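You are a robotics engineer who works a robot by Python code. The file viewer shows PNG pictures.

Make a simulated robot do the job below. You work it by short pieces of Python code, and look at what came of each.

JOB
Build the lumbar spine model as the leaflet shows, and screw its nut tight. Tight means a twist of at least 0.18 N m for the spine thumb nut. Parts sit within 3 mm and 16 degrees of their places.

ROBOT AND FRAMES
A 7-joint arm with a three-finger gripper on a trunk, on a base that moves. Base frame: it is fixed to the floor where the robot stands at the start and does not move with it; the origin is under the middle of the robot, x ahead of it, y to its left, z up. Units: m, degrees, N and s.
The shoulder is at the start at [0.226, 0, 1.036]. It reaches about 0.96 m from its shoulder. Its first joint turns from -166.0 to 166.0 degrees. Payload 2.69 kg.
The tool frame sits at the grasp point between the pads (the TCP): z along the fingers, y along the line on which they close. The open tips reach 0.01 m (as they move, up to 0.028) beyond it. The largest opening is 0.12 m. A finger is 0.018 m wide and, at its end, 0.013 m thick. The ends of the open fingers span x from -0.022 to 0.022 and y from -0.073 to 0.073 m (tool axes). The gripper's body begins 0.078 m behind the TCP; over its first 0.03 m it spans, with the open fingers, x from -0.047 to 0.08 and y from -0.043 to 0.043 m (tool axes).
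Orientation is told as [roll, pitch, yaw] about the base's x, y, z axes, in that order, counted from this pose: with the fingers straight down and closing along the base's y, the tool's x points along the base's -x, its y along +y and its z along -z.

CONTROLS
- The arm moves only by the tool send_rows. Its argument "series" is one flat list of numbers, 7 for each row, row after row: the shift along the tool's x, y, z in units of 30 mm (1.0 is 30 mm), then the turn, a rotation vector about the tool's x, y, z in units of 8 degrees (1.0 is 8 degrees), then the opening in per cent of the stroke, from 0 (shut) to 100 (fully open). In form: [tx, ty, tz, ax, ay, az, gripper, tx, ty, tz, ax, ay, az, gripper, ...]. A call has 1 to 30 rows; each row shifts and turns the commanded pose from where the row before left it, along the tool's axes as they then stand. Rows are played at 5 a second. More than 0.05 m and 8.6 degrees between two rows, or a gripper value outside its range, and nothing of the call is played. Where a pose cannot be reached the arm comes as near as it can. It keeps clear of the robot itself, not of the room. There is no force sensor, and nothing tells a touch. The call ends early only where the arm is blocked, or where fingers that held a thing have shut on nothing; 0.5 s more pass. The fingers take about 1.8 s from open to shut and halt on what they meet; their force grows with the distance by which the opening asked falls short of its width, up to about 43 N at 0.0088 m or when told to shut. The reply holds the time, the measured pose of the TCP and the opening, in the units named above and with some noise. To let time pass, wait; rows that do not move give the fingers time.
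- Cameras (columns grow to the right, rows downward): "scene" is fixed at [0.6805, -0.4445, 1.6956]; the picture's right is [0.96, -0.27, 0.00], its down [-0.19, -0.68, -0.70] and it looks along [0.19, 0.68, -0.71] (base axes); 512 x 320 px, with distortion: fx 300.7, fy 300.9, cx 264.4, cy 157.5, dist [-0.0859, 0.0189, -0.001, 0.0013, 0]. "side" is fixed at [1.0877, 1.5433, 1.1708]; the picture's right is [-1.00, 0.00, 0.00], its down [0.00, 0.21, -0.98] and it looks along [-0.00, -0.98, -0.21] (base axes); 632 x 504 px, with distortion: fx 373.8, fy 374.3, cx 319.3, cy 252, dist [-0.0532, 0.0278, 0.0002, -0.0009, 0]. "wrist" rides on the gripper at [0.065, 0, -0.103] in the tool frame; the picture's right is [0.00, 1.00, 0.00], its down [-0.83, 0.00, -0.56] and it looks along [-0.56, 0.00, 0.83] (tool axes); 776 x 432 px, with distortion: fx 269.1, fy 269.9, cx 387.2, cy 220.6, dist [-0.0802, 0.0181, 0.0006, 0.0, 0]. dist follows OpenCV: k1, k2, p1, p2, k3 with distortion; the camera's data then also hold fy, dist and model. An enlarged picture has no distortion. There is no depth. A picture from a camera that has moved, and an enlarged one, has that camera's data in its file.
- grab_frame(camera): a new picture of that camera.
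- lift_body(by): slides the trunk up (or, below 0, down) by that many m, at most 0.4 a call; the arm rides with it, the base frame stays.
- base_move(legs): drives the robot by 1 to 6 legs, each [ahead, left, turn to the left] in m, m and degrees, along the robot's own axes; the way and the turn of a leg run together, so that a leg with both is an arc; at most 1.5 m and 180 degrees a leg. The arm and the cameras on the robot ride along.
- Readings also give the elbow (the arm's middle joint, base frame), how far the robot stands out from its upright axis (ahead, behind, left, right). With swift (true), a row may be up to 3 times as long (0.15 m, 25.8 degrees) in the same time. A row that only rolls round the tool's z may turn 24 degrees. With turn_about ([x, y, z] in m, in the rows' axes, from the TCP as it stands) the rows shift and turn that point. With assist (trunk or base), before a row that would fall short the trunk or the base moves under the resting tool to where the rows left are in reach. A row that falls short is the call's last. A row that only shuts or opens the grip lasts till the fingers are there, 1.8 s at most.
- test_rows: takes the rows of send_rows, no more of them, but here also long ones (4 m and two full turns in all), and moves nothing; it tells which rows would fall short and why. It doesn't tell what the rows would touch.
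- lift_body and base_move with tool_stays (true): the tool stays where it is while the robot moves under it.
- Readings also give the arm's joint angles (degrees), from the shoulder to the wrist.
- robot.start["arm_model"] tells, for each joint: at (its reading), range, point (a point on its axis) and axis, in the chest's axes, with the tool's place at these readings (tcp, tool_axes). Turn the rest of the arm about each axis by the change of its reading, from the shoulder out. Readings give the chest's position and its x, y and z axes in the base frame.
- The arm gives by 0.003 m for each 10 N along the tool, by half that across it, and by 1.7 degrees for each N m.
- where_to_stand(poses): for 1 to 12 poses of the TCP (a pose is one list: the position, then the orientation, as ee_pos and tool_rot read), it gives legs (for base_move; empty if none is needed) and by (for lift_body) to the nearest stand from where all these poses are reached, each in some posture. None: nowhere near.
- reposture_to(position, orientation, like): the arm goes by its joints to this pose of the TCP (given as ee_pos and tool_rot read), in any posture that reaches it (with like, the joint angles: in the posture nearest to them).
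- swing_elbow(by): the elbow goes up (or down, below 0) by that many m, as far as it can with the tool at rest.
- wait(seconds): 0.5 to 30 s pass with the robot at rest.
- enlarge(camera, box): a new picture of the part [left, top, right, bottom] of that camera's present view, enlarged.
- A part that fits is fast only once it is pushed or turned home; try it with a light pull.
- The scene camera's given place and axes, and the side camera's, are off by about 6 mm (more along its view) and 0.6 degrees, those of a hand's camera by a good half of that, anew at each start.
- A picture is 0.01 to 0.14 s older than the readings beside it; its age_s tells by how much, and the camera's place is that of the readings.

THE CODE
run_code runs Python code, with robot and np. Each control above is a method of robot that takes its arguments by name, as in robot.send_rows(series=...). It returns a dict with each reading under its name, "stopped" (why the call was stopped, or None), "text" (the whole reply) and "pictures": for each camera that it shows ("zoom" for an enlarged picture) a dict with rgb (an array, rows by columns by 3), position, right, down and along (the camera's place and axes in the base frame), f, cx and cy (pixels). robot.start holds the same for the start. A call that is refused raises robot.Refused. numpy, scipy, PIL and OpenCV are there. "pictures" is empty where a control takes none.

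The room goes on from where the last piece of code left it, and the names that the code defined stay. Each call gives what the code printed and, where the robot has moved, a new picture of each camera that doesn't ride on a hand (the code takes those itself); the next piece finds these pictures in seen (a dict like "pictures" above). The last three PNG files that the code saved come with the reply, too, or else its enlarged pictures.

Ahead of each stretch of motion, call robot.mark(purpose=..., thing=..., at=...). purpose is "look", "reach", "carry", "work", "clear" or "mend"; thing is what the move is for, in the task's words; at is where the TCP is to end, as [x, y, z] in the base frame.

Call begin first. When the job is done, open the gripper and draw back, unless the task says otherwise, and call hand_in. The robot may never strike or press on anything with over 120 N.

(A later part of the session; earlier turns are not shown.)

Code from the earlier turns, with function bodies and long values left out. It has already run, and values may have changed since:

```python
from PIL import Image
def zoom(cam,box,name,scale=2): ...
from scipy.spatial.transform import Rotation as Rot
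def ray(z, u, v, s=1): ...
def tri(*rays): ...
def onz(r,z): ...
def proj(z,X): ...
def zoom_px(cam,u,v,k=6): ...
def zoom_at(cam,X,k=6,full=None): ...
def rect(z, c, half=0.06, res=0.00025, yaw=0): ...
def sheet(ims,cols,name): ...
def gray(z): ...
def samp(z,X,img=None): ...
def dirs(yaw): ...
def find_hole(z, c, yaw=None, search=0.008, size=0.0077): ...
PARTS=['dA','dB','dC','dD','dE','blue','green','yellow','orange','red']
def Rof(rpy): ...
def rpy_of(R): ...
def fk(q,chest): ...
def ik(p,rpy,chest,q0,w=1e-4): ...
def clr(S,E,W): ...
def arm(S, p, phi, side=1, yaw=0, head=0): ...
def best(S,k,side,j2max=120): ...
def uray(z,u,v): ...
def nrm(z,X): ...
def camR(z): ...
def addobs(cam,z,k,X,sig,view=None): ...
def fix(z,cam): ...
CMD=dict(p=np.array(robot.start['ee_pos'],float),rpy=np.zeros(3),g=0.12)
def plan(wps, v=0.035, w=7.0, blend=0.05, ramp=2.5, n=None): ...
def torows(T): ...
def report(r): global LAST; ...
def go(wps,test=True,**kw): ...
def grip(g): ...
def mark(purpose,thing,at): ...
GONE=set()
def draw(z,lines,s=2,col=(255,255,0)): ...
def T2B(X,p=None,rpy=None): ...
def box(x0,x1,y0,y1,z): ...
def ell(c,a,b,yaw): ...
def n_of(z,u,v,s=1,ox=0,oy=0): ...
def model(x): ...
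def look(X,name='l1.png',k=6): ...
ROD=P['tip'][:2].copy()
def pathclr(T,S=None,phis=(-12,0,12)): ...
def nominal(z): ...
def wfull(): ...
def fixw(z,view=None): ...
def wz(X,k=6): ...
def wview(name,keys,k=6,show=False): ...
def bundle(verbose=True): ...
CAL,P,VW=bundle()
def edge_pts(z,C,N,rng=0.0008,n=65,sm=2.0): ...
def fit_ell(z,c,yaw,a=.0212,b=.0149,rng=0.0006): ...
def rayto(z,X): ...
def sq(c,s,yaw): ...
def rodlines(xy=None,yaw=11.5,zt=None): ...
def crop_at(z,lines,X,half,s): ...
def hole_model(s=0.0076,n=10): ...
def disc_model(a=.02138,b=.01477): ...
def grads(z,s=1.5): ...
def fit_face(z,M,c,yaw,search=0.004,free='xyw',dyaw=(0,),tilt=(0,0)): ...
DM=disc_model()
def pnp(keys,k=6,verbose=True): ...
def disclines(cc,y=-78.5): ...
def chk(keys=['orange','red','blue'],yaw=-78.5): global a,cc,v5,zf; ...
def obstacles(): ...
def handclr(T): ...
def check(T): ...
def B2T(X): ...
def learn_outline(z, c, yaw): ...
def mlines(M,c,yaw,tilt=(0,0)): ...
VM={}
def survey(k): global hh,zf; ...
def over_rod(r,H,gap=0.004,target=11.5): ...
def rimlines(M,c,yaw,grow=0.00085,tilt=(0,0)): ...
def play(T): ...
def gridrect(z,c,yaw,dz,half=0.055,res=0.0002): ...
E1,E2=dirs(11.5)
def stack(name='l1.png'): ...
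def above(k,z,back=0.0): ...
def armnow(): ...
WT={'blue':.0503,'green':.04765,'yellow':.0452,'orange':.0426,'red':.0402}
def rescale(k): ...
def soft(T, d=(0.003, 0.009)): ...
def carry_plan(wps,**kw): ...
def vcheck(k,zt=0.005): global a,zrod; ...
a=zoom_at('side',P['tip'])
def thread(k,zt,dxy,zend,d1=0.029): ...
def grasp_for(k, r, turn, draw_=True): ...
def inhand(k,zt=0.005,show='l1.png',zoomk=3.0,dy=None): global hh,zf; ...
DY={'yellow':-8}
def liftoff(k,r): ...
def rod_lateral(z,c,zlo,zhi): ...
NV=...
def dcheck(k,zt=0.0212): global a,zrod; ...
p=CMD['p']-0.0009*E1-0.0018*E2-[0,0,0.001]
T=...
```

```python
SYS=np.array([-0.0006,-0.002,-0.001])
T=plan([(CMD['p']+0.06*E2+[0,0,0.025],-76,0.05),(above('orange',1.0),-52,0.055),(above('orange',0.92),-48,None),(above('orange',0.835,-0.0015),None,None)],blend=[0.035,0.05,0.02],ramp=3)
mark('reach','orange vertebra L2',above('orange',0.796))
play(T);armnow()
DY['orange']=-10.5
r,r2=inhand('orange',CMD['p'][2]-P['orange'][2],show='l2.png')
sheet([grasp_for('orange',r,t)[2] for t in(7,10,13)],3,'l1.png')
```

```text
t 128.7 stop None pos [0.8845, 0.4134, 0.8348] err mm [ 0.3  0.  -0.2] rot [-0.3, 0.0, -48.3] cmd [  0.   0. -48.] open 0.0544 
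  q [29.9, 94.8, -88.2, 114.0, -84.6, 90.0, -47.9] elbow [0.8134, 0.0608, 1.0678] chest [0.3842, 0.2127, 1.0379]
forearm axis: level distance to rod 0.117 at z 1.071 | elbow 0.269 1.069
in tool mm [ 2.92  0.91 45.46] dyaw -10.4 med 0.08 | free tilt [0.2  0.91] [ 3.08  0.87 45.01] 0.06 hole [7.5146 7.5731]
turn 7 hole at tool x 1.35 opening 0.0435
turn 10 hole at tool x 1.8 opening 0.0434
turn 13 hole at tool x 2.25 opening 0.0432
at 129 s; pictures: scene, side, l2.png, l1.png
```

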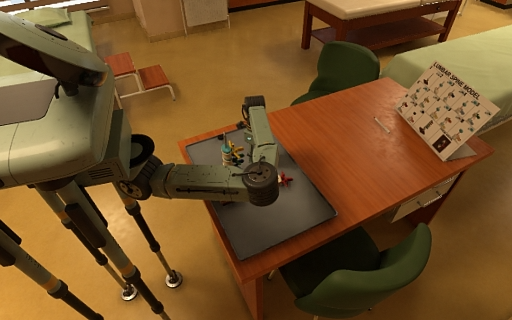

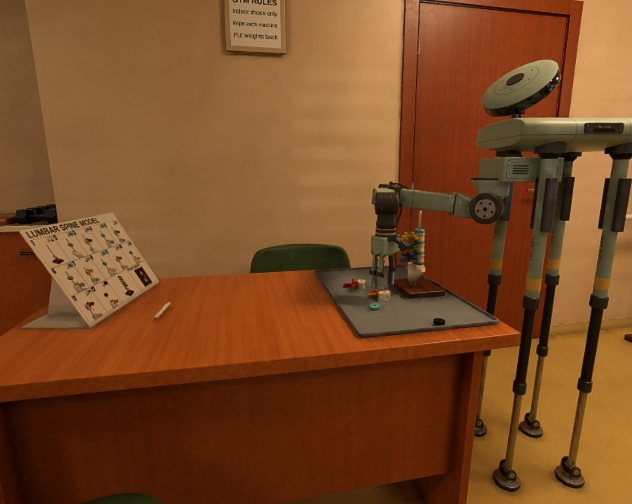

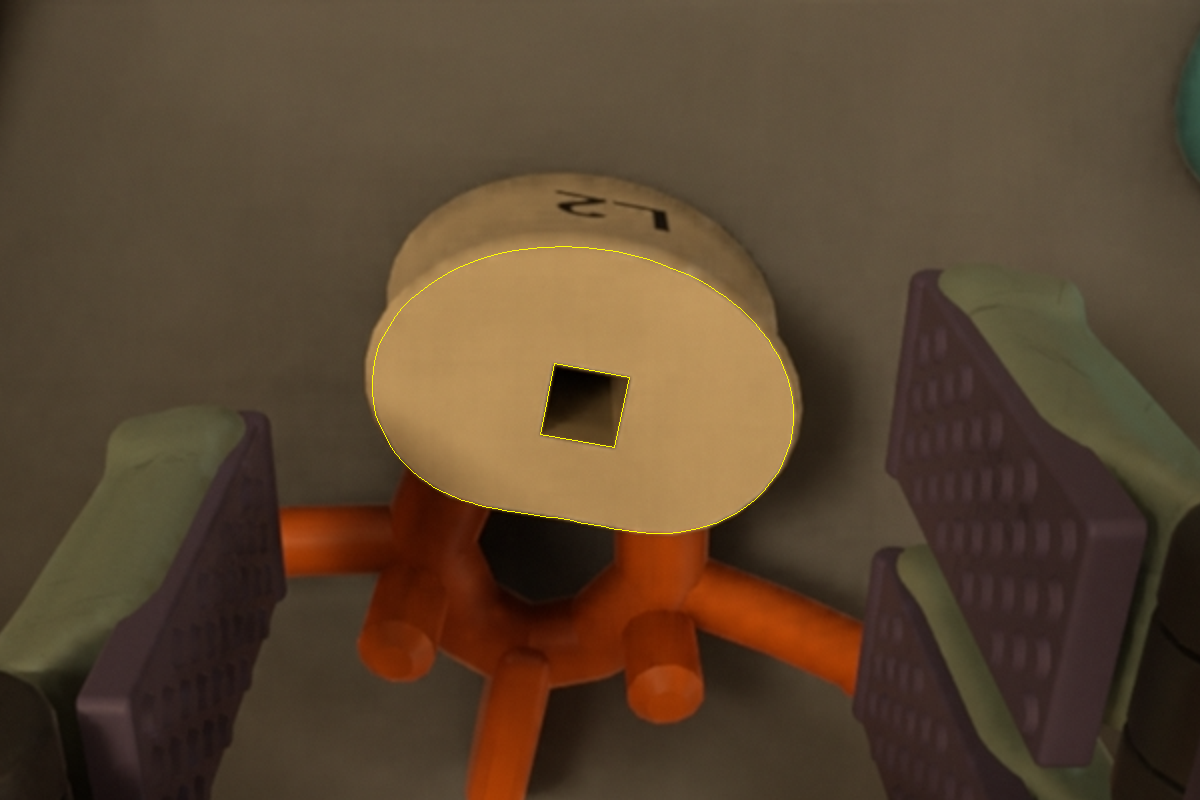

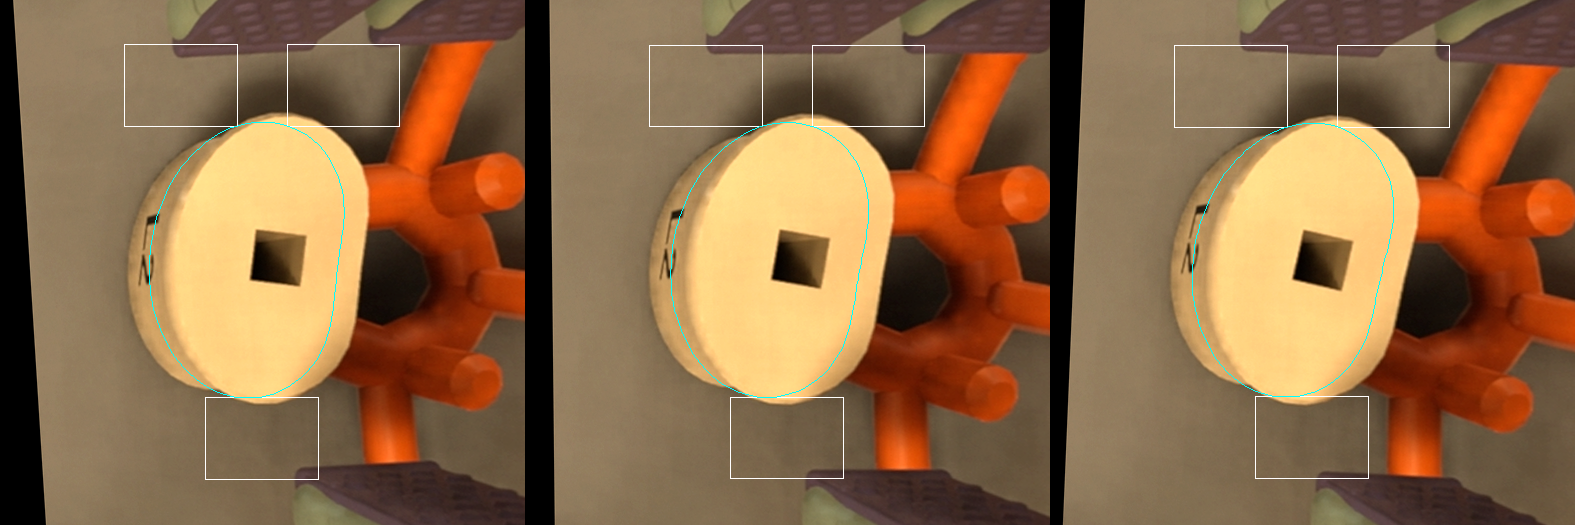

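```python
def take_vert(k,r,turn):
    c,y,_=grasp_for(k,r,turn,False);d=c-CMD['p']
    p=np.r_[CMD['p'][:2]+0.8*d[:2],c[2]+0.0045]
    go([(p+[0,0,0.018],y,None),(p,None,None)],v=0.014,blend=0.004)
    DY[k]=-turn
    r,r2=inhand(k,0.005,show=None)
    c,y,_=grasp_for(k,r,CMD['rpy'][2]-r['yaw'],False);d=B2T(c);print('left over',d*1000)
    assert abs(d[:2]).max()<0.003 and abs(r2['tilt']).max()<2
    p=T2B([0.65*d[0],0.5*d[1],0.5*(d[2]-0.005)])
    g=WT[k]-0.011
    play(np.array([np.r_[p,CMD['rpy'],CMD['g']-0.003],np.r_[p,CMD['rpy'],g],np.r_[p,CMD['rpy'],g]]))
    r,r2=inhand(k,0.005);DY[k]=r['yaw']-CMD['rpy'][2]
    grasp_for(k,r,-DY[k],False)
    return r
r=take_vert('orange',r,8)
```

```text
turn 8 hole at tool x 1.5 opening 0.0435
t 130.3 stop None pos [0.8842, 0.4167, 0.7939] err mm [ 0.5  2.2 -0.1] rot [-0.1, 0.2, -50.6] cmd [  0.    0.  -50.4] open 0.0544 
  q [29.8, 92.1, -92.6, 114.5, -88.9, 86.6, -45.2] elbow [0.8145, 0.0612, 1.0485] chest [0.3841, 0.2127, 1.0379]
in tool mm [0.52 0.09 4.41] dyaw -8.1 med 0.13 | free tilt [0.05 0.28] [0.58 0.09 4.29] 0.14 hole [7.712  7.7452]
turn 8.100000000000001 hole at tool x 1.55 opening 0.0434
left over [-1.0284 -0.2576  4.4107]
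t 131.4 stop None pos [0.8842, 0.4167, 0.7939] err mm [ 0.1  2.8 -0.4] rot [-0.1, 0.3, -50.6] cmd [  0.    0.  -50.4] open 0.0434 
  q [29.8, 92.1, -92.6, 114.5, -88.9, 86.6, -45.2] elbow [0.8145, 0.0612, 1.0485] chest [0.3841, 0.2127, 1.0379]
in tool mm [0.3  0.24 4.24] dyaw -8.85 med 0.17 | free tilt [0.03 0.31] [0.38 0.23 4.09] 0.15 hole [7.7346 7.7532]
turn 8.850000000000001 hole at tool x 1.65 opening 0.0434
at 131 s; pictures: scene, side, l1.png
```

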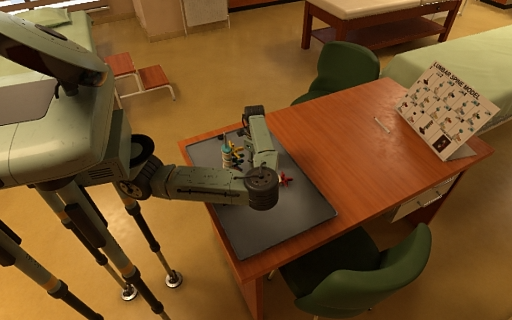

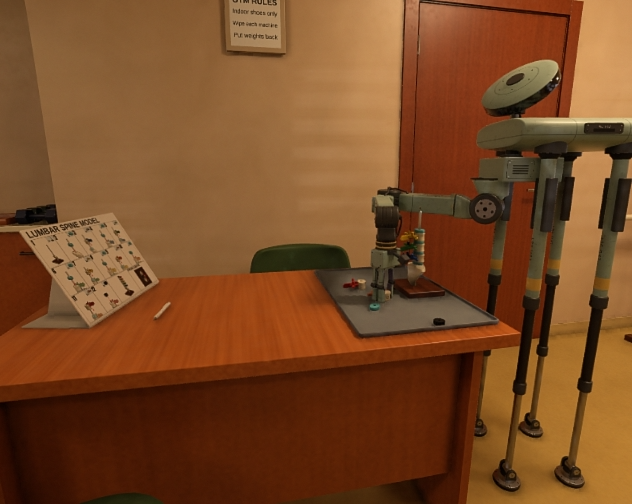

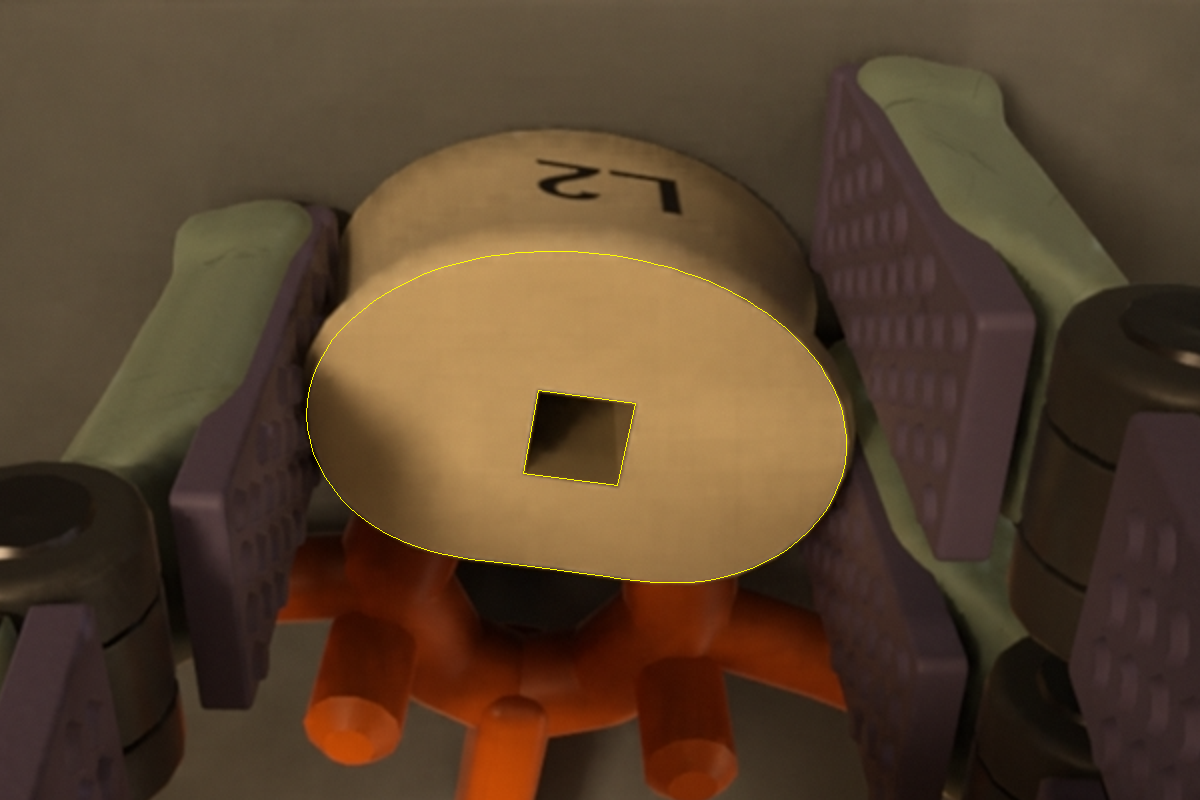

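```python
mark('carry','orange vertebra L2',[*ROD,1.01])
r=liftoff('orange',r)
a,b=look(P['orange']+[0,0,.01],'l2.png')
```

```text
t 132.5 stop None pos [0.8827, 0.4159, 0.8065] err mm [-1.4  2.   0.2] rot [-0.1, 0.2, -50.6] cmd [  0.    0.  -50.4] open 0.0434 
  q [30.0, 93.0, -91.3, 114.7, -87.6, 87.4, -45.3] elbow [0.8135, 0.0615, 1.0555] chest [0.3841, 0.2127, 1.0379]
in tool mm [0.28 0.25 4.29] dyaw -8.85 med 0.16 | free tilt [-0.12  0.53] [0.42 0.23 4.  ] 0.14 hole [7.6734 7.701 ]
at 133 s; pictures: scene, side, l2.png
```

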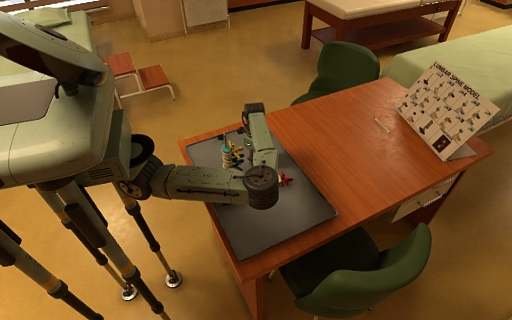

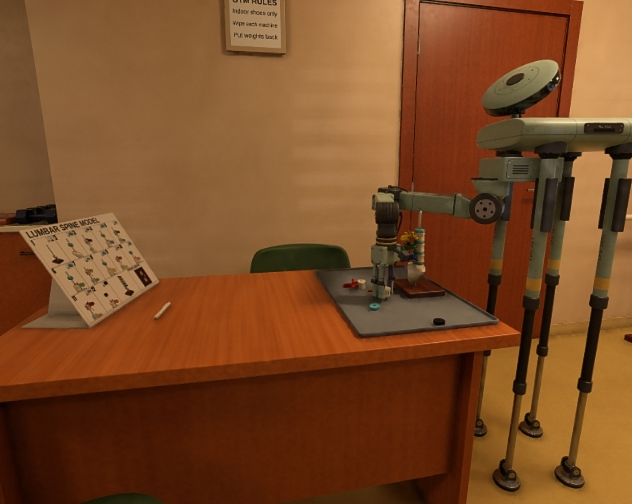

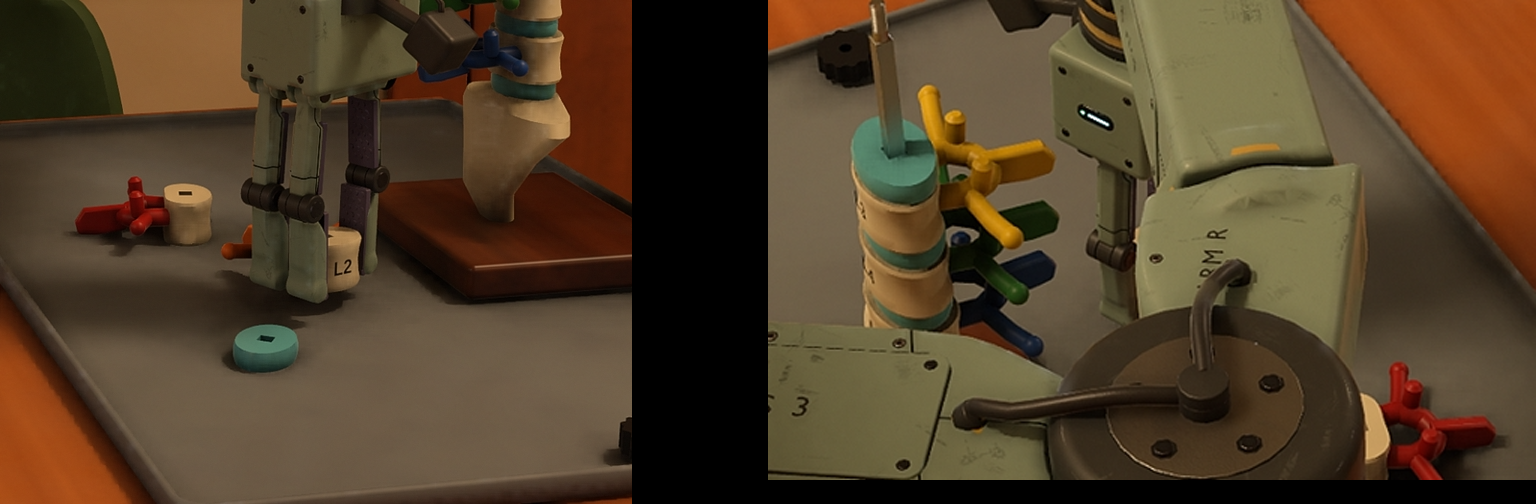

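```python
GONE.add('orange')
SYS=np.array([-0.0006,-0.0019,-0.001])
p,y=over_rod(r,0.026);print(p,y)
def heldclr(T,dy):
    O=obstacles();out=[]
    for t in T:
        e1,e2=dirs(t[5]+dy);c=t[:3]-[0,0,.005]
        H=np.array([c+x*e1+yy*e2+[0,0,z] for x,yy,z in[(.065,0,-.024),(.045,0,-.022),(.03,.048,-.013),(.03,-.048,-.013),(0,.023,-.026),(0,-.023,-.026),(-.017,0,-.026),(0,0,-.026)]])
        out.append(int(1000*np.linalg.norm(H[:,None]-O[None],axis=2).min()))
    print('held',out)
T=plan([(CMD['p']+[0,0,0.17],-35,None),([0.845,0.39,1.115],5,None),(p+[0,0,0.021],y,None),(p,None,None)],v=0.03,w=8,blend=[0.06,0.05,0.016],ramp=3.5)
check(T);heldclr(T,DY['orange']);assert min(handclr(T)[:-2])>15
play(T)
r=vcheck('orange',0.0043)
```

```text
[0.7582 0.3239 1.0862] 20.35
18 every row is in reach 
arm [63, 64, 65, 69, 77, 88, 101, 114, 129, 143, 158, 162, 170, 179, 187, 193, 187, 182] 
hand [42, 44, 51, 52, 57, 60, 57, 53, 60, 76, 91, 81, 65, 45, 31, 28, 18, 14]
held [44, 50, 64, 52, 49, 50, 52, 55, 69, 82, 98, 89, 68, 42, 26, 20, 9, 3]
t 136.6 stop None pos [0.7611, 0.3257, 1.0854] err mm [ 2.9  1.8 -0.8] rot [0.0, 0.2, 20.3] cmd [ 0.   0.  20.4] open 0.0434 
  q [45.9, 110.5, -50.7, 121.7, -49.8, 108.9, -110.5] elbow [0.7336, -0.0085, 1.1835] chest [0.3849, 0.2129, 1.0375]
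in tool mm [0.31 0.22 4.23] dyaw -8.95 med 0.22 | free tilt [0.58 0.49] [0.41 0.2  4.02] 0.19 hole [7.6861 7.731 ]
rod lateral mm 1.96 score 1.36
at 137 s; pictures: scene, side, l1.png
```

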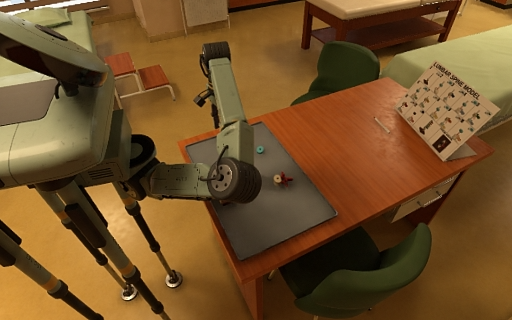

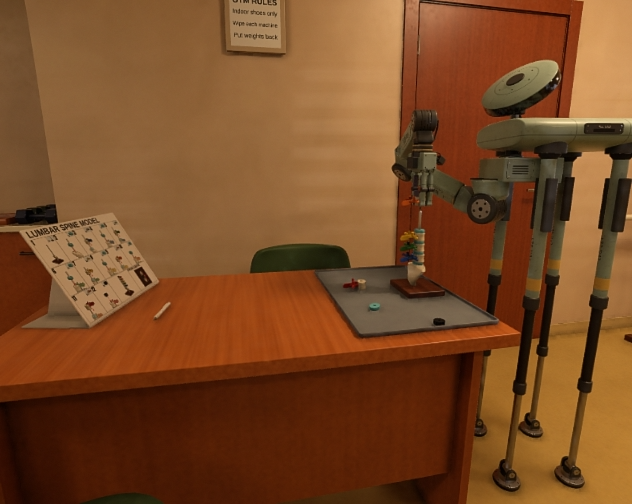

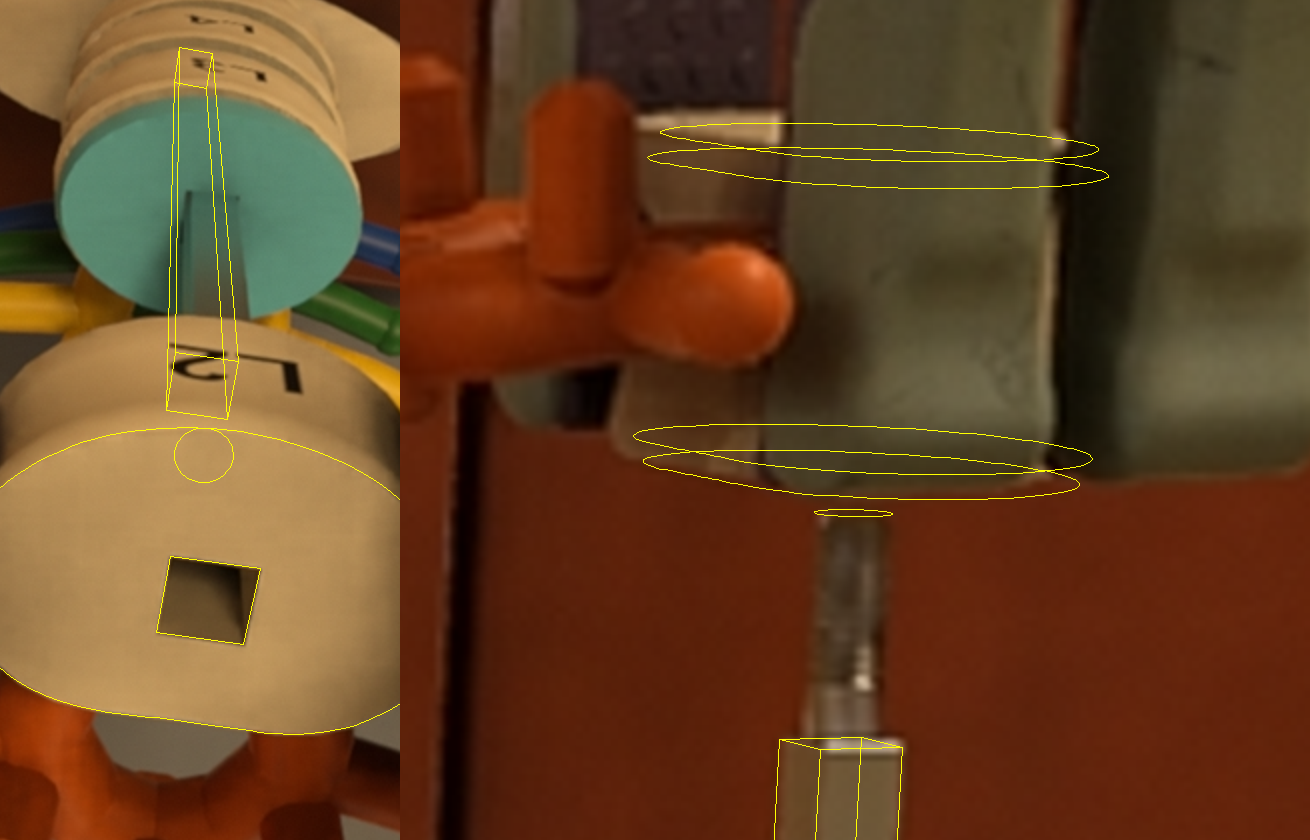

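```python
p=CMD['p']-0.0008*E1+0.0012*E2-[0,0,0.001]
go([(p,None,None)],n=2,ramp=0.4)
r=vcheck('orange',0.0043)
```

```text
t 137.2 stop None pos [0.7578, 0.3264, 1.0866] err mm [0.7 1.5 1.4] rot [0.0, 0.2, 20.3] cmd [ 0.   0.  20.4] open 0.0434 
  q [45.9, 110.5, -50.6, 122.0, -49.6, 108.8, -110.2] elbow [0.7336, -0.0085, 1.1835] chest [0.3848, 0.2128, 1.0376]
in tool mm [0.31 0.22 4.23] dyaw -8.96 med 0.2 | free tilt [0.62 0.45] [0.4  0.2  4.04] 0.19 hole [7.6842 7.7285]
rod lateral mm 0.48 score 1.02
at 137 s; pictures: scene, side, l1.png
```

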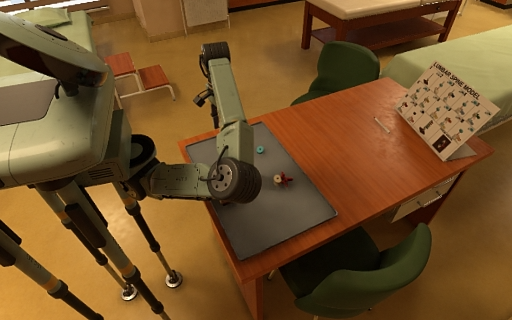

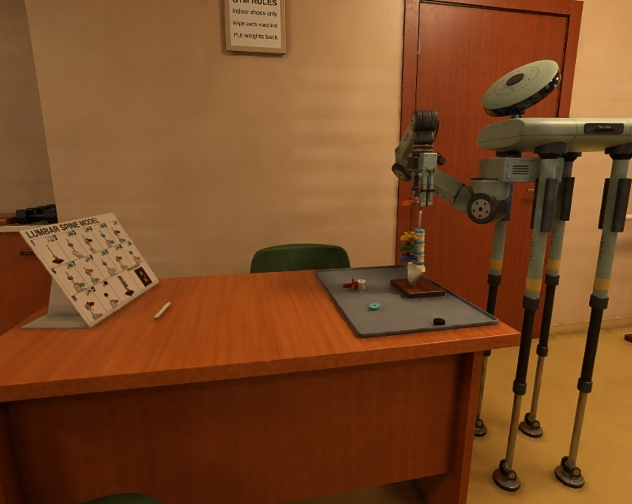

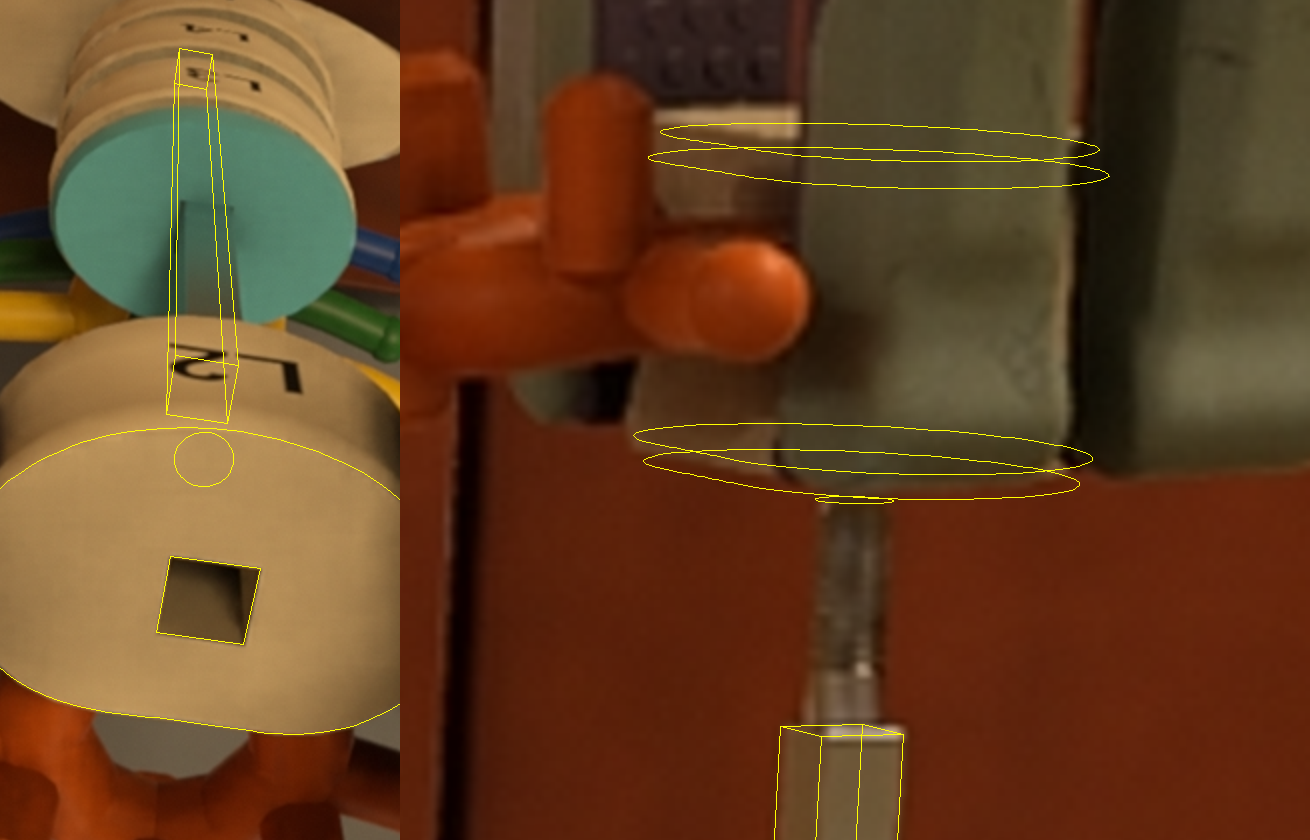

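```python
if thread('orange',0.00423,0.0003*E2,1.009,0.028):
    mark('clear','orange vertebra L2',CMD['p'])
    grip(0.054);NV=4;stack('l2.png')
    SYS=np.array([-0.0008,-0.0015,-0.001])
    T=plan([(CMD['p']+[0,0,0.065],None,None),([0.81,0.345,1.095],5,None),(above('dD',0.99),-75,0.045),(above('dD',0.87),-114.1,None),(above('dD',0.83),None,None)],blend=[0.025,0.025,0.06,0.015],w=8.2,ramp=2.5)
    check(T)
```

```text
t 138.9 stop None pos [0.7576, 0.3263, 1.0589] err mm [0.5 1.1 1.7] rot [-0.1, 0.2, 20.1] cmd [ 0.   0.  20.4] open 0.0434 
  q [46.2, 108.3, -52.8, 125.5, -52.0, 106.8, -109.4] elbow [0.7389, -0.0128, 1.1702] chest [0.3848, 0.2128, 1.0376]
in tool mm [0.33 0.23 4.21] dyaw -8.99 med 0.17 | free tilt [0.56 0.33] [0.39 0.22 4.07] 0.16 hole [7.7094 7.6909]
free True
t 140.6 stop None pos [0.7571, 0.3268, 1.0084] err mm [ 0.   1.6 -0.6] rot [-0.1, 0.2, 20.1] cmd [ 0.   0.  20.4] open 0.0434 
  q [47.1, 104.9, -58.2, 131.2, -57.0, 102.5, -108.6] elbow [0.7376, -0.0214, 1.1488] chest [0.3837, 0.2129, 1.0382]
t 141.3 stop None pos [0.7564, 0.3264, 1.0083] err mm [-0.7  1.2 -0.7] rot [-0.1, 0.3, 20.3] cmd [ 0.   0.  20.4] open 0.0537 
  q [47.1, 105.0, -58.1, 131.4, -56.9, 102.4, -108.4] elbow [0.7366, -0.0216, 1.1498] chest [0.3837, 0.2129, 1.0383]
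22 every row is in reach 
arm [130, 148, 171, 178, 176, 166, 156, 147, 139, 131, 125, 119, 114, 109, 104, 99, 94, 90, 88, 87, 86, 86] 
hand [1, 10, 26, 34, 46, 45, 43, 40, 44, 55, 71, 90, 107, 120, 118, 114, 111, 109, 109, 110, 110, 110]
at 141 s; pictures: scene, side, l1.png, l2.png
```

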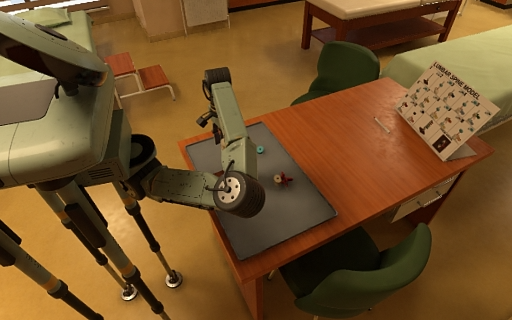

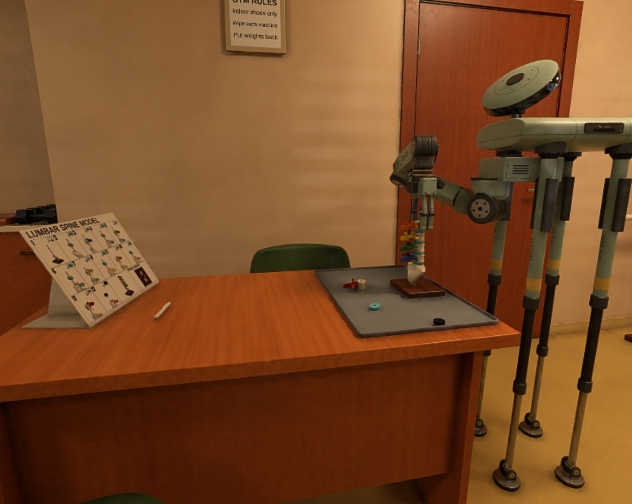

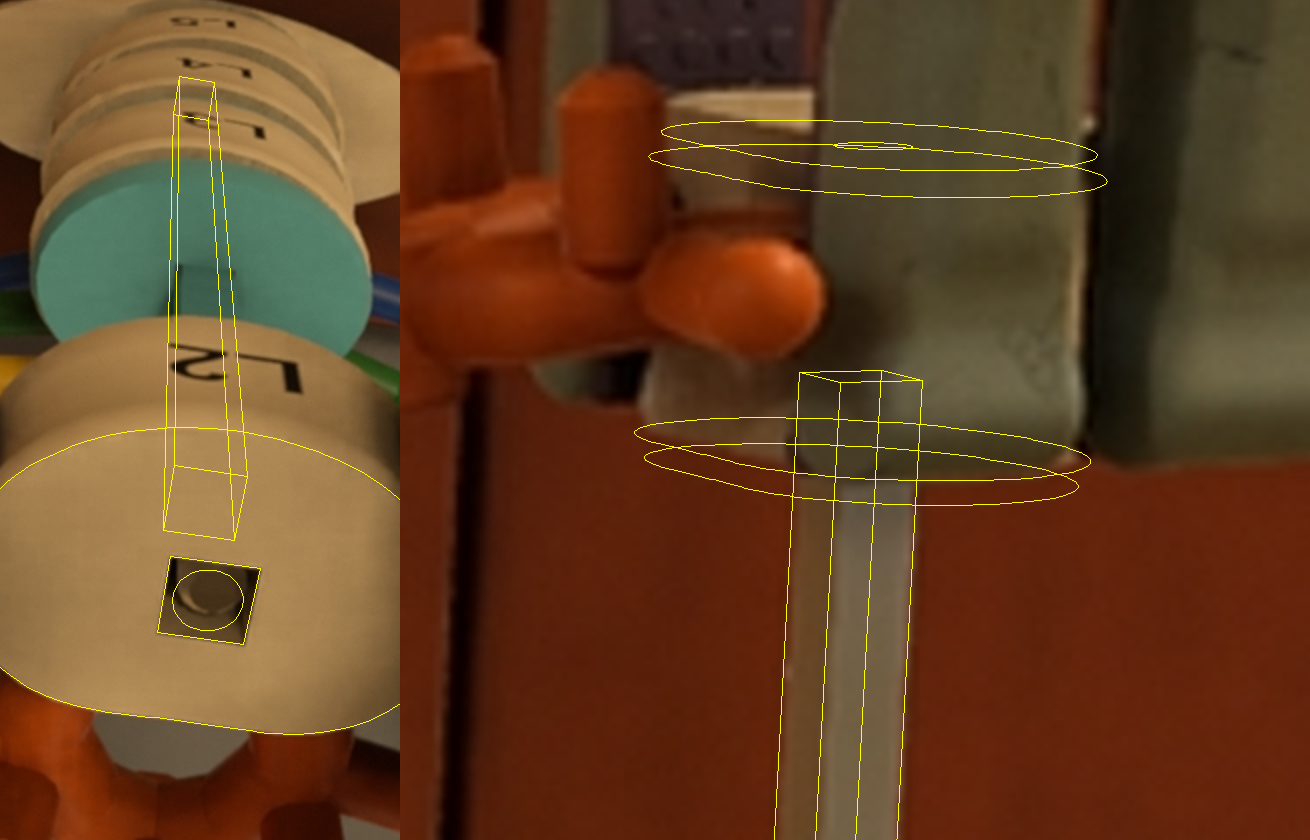

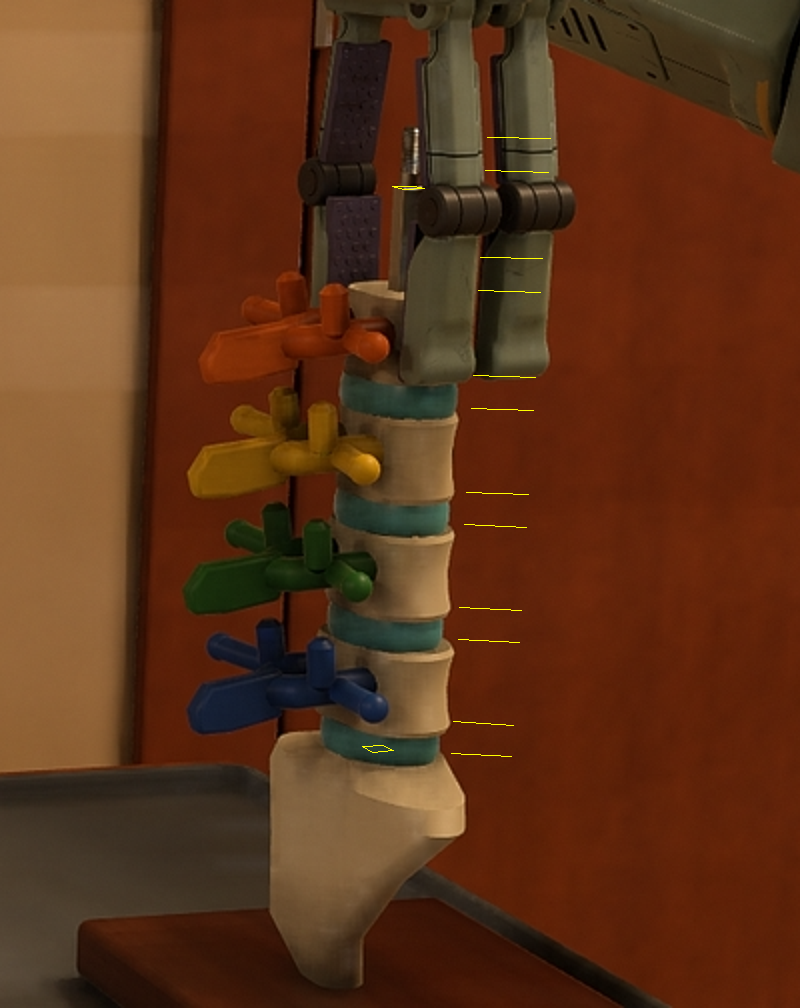

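```python
rodpts=obstacles();rodpts=rodpts[rodpts[:,2]>0.87]
print(pathclr(T),[int(1000*arm(np.array([.484,.212,1.038]),above('dD',0.795),ph)['c']) for ph in(-12,0,12,24)])
assert min(pathclr(T))>20
mark('reach','fifth disc',above('dD',0.796))
play(T);armnow()
r,r2=inhand('dD',CMD['p'][2]-P['dD'][2],zoomk=4,show='l2.png')
d=B2T(r['c']);assert abs(d[:2]).max()<0.004 and r['med']<0.2 and abs(d[2]-0.0555)<0.004
go([(T2B([0.6*d[0],0.6*d[1],d[2]-0.0206]),r['yaw']+0.2,None)],v=0.016)
grip(0.022)
r,r2=inhand('dD',0.021,zoomk=4)
p,y=over_rod(r,0.010,0.004,-78.5);print(p,y)
T=plan([(CMD['p']+[0,0,0.08],None,None),([0.89,0.46,1.02],-92,None),([0.82,0.39,1.11],y,None),(p+[0,0,0.021],y,None),(p,None,None)],v=0.032,w=8,blend=[0.04,0.07,0.04,0.016],ramp=3.5)
check(T)
```

```text
[133, 151, 174, 180, 174, 167, 158, 149, 140, 133, 121, 108, 96, 86, 78, 71, 67, 65, 56, 45, 36, 33] [24, 34, 47, 61]
t 146.1 stop None pos [0.9234, 0.4931, 0.8286] err mm [-1.1  0.9 -1.4] rot [-0.3, 0.0, -114.4] cmd [   0.     0.  -114.1] open 0.0447 
  q [15.9, 103.3, -97.7, 98.7, -77.6, 80.5, 14.9] elbow [0.8318, 0.149, 1.1162] chest [0.3837, 0.2129, 1.0385]
forearm axis: level distance to rod 0.135 at z 1.098 | elbow 0.192 1.117
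in tool mm [ 0.92  1.79 55.26] dyaw 0.02 med 0.13 | free tilt [0.22 0.23] [ 0.97  1.78 55.11] 0.13 hole None
t 147.5 stop None pos [0.9277, 0.4897, 0.7949] err mm [ 2.  -2.6 -0.4] rot [-0.2, 0.0, -114.4] cmd [   0.     0.  -113.9] open 0.0447 
  q [15.6, 100.8, -100.6, 98.6, -80.4, 78.0, 15.0] elbow [0.8355, 0.1496, 1.0982] chest [0.3837, 0.2129, 1.0385]
t 148.5 stop None pos [0.9277, 0.4897, 0.795] err mm [ 2.  -2.6 -0.3] rot [-0.3, -0.1, -113.7] cmd [   0.     0.  -113.9] open 0.0282 
  q [15.6, 100.8, -100.6, 98.6, -80.4, 78.0, 14.5] elbow [0.8355, 0.1496, 1.0982] chest [0.3837, 0.2129, 1.0385]
in tool mm [ 1.94  1.43 21.11] dyaw -0.76 med 0.24 | free tilt [1.17 0.02] [ 1.94  1.4  21.1 ] 0.19 hole None
[0.7566 0.3222 1.0871] -77.74
18 every row is in reach 
arm [25, 30, 38, 52, 63, 75, 88, 98, 110, 125, 136, 146, 157, 168, 179, 186, 188, 186] 
hand [111, 111, 111, 107, 100, 91, 92, 101, 95, 77, 67, 68, 57, 35, 27, 26, 15, 10]
at 149 s; pictures: scene, side, l2.png, l1.png
```

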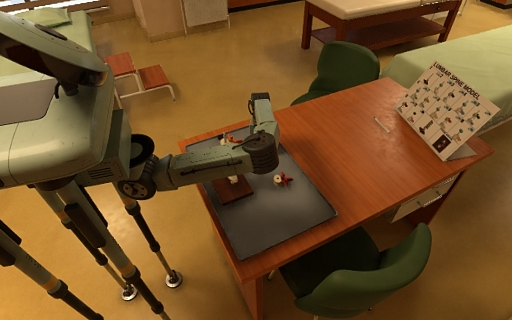

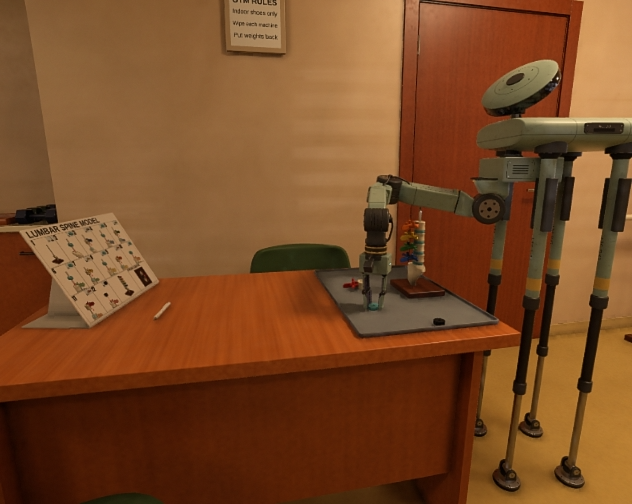

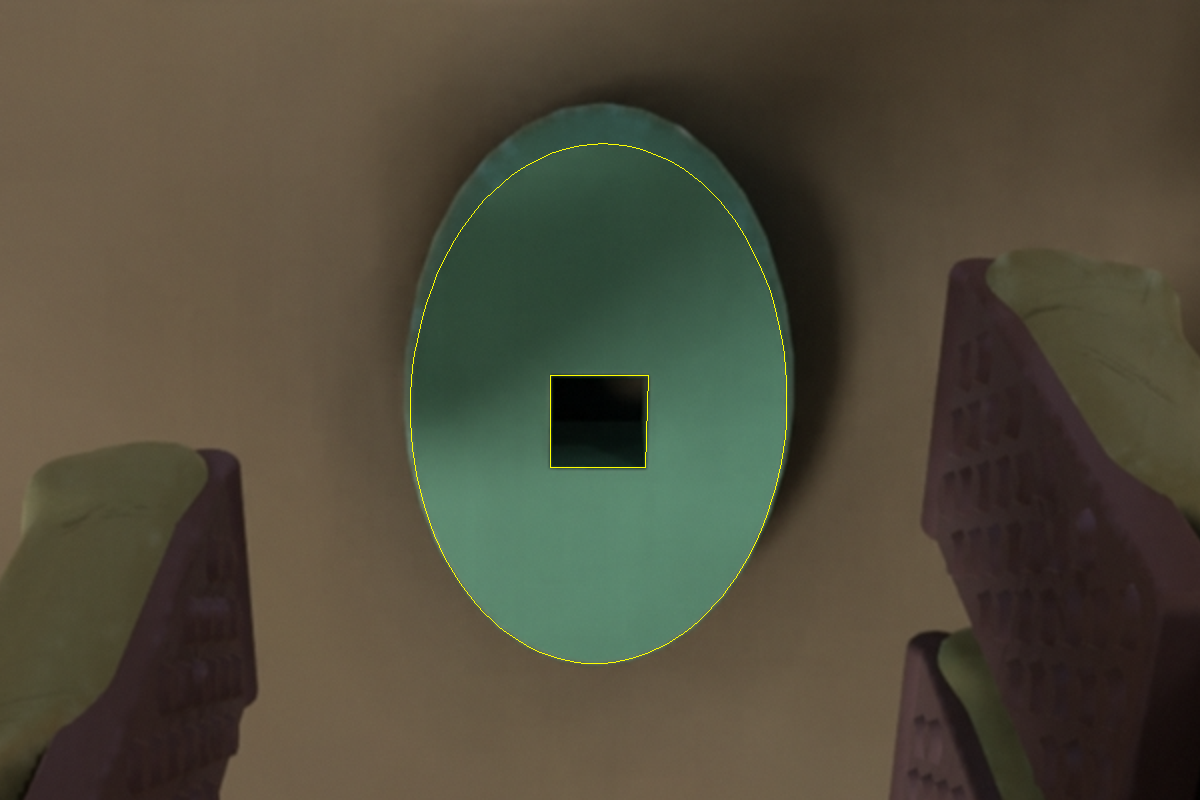

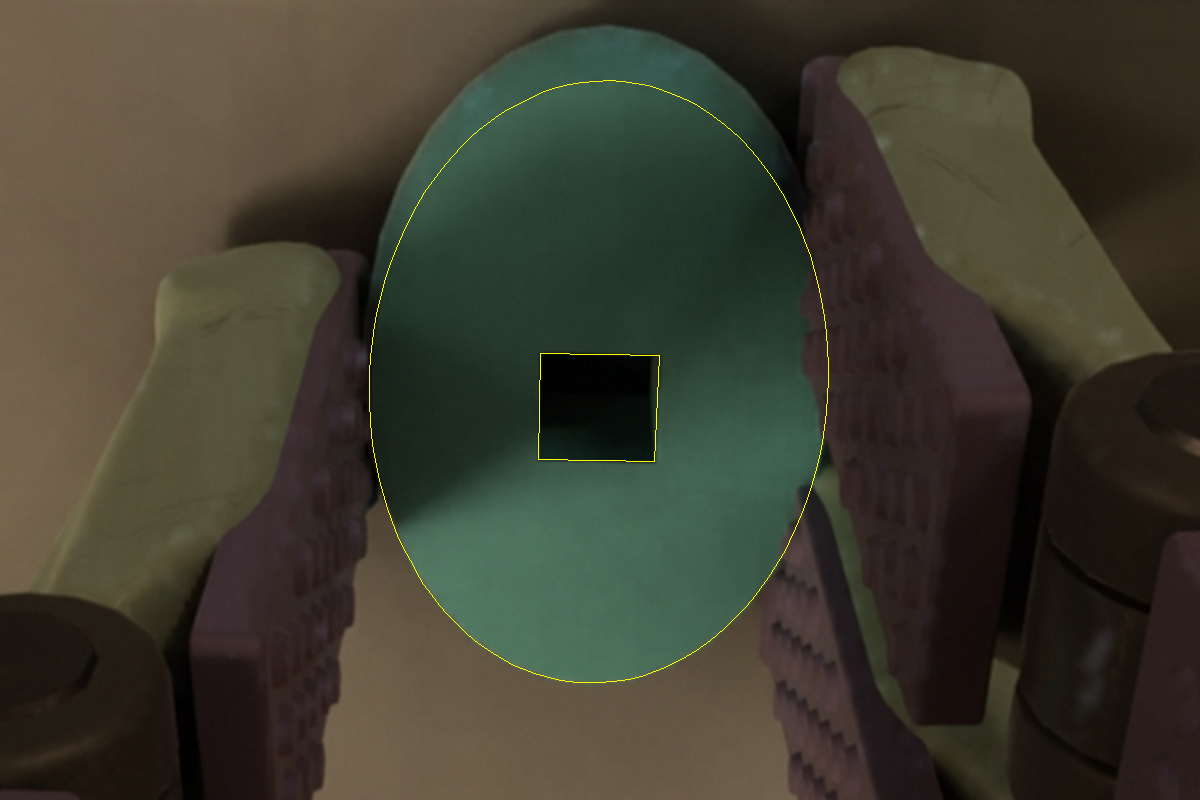

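```python
GONE.add('dD')
SYS=np.array([-0.0009,-0.001,-0.001])
p,y=over_rod(r,0.010,0.004,-78.5)
T=carry_plan([(CMD['p']+[0,0,0.08],None,None),([0.89,0.46,1.02],-92,None),([0.82,0.39,1.11],y,None),(p+[0,0,0.021],y,None),(p,None,None)],v=0.032,w=8,blend=[0.04,0.07,0.04,0.016],ramp=3.5)
mark('carry','fifth disc',[*p[:2],1.045])
play(T)
r=dcheck('dD')
def below(k,z,c):
    # where the part already on the rod lies, seen from the wrist, against the held part's centre c
    zz=fixw(wz(np.r_[c[:2],z],3.5));M=VM[k];yw=11.5 if k in PARTS[5:] else -78.5
    R=Rot.from_euler('z',yw,degrees=True).as_matrix();keep=(M[0]@R.T)@dirs(CMD['rpy'][2])[0]<KEEP;keep[120:]=False
    q=fit_face(zz,(M[0][keep],M[1][keep]),np.r_[c[:2],z],yw,0.003,'xy');d=q['c']-c
    print('part below, mm along E1,E2',round(d@E1*1000,2),round(d@E2*1000,2),q['med'])
    draw(zz,mlines(M,q['c'],yw),2).crop((300,100,1250,700)).save('l2.png')
KEEP=-0.004
below('orange',1.0045-0.0012,r['c'])
```

```text
t 153.0 stop None pos [0.7574, 0.326, 1.0873] err mm [0.9 3.3 0.2] rot [-0.1, -0.1, -77.8] cmd [  0.    0.  -77.7] open 0.0282 
  q [46.6, 111.4, -50.6, 121.8, -49.0, 108.1, -12.7] elbow [0.7266, -0.0106, 1.1905] chest [0.3837, 0.2129, 1.0377]
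in tool mm [ 1.87  1.44 21.21] dyaw -0.94 med 0.29 | free tilt [ 1.29 -0.04] [ 1.84  1.41 21.27] 0.26 hole None
part below, mm along E1,E2 -1.04 1.09 0.2
at 153 s; pictures: scene, side, l1.png, l2.png
```

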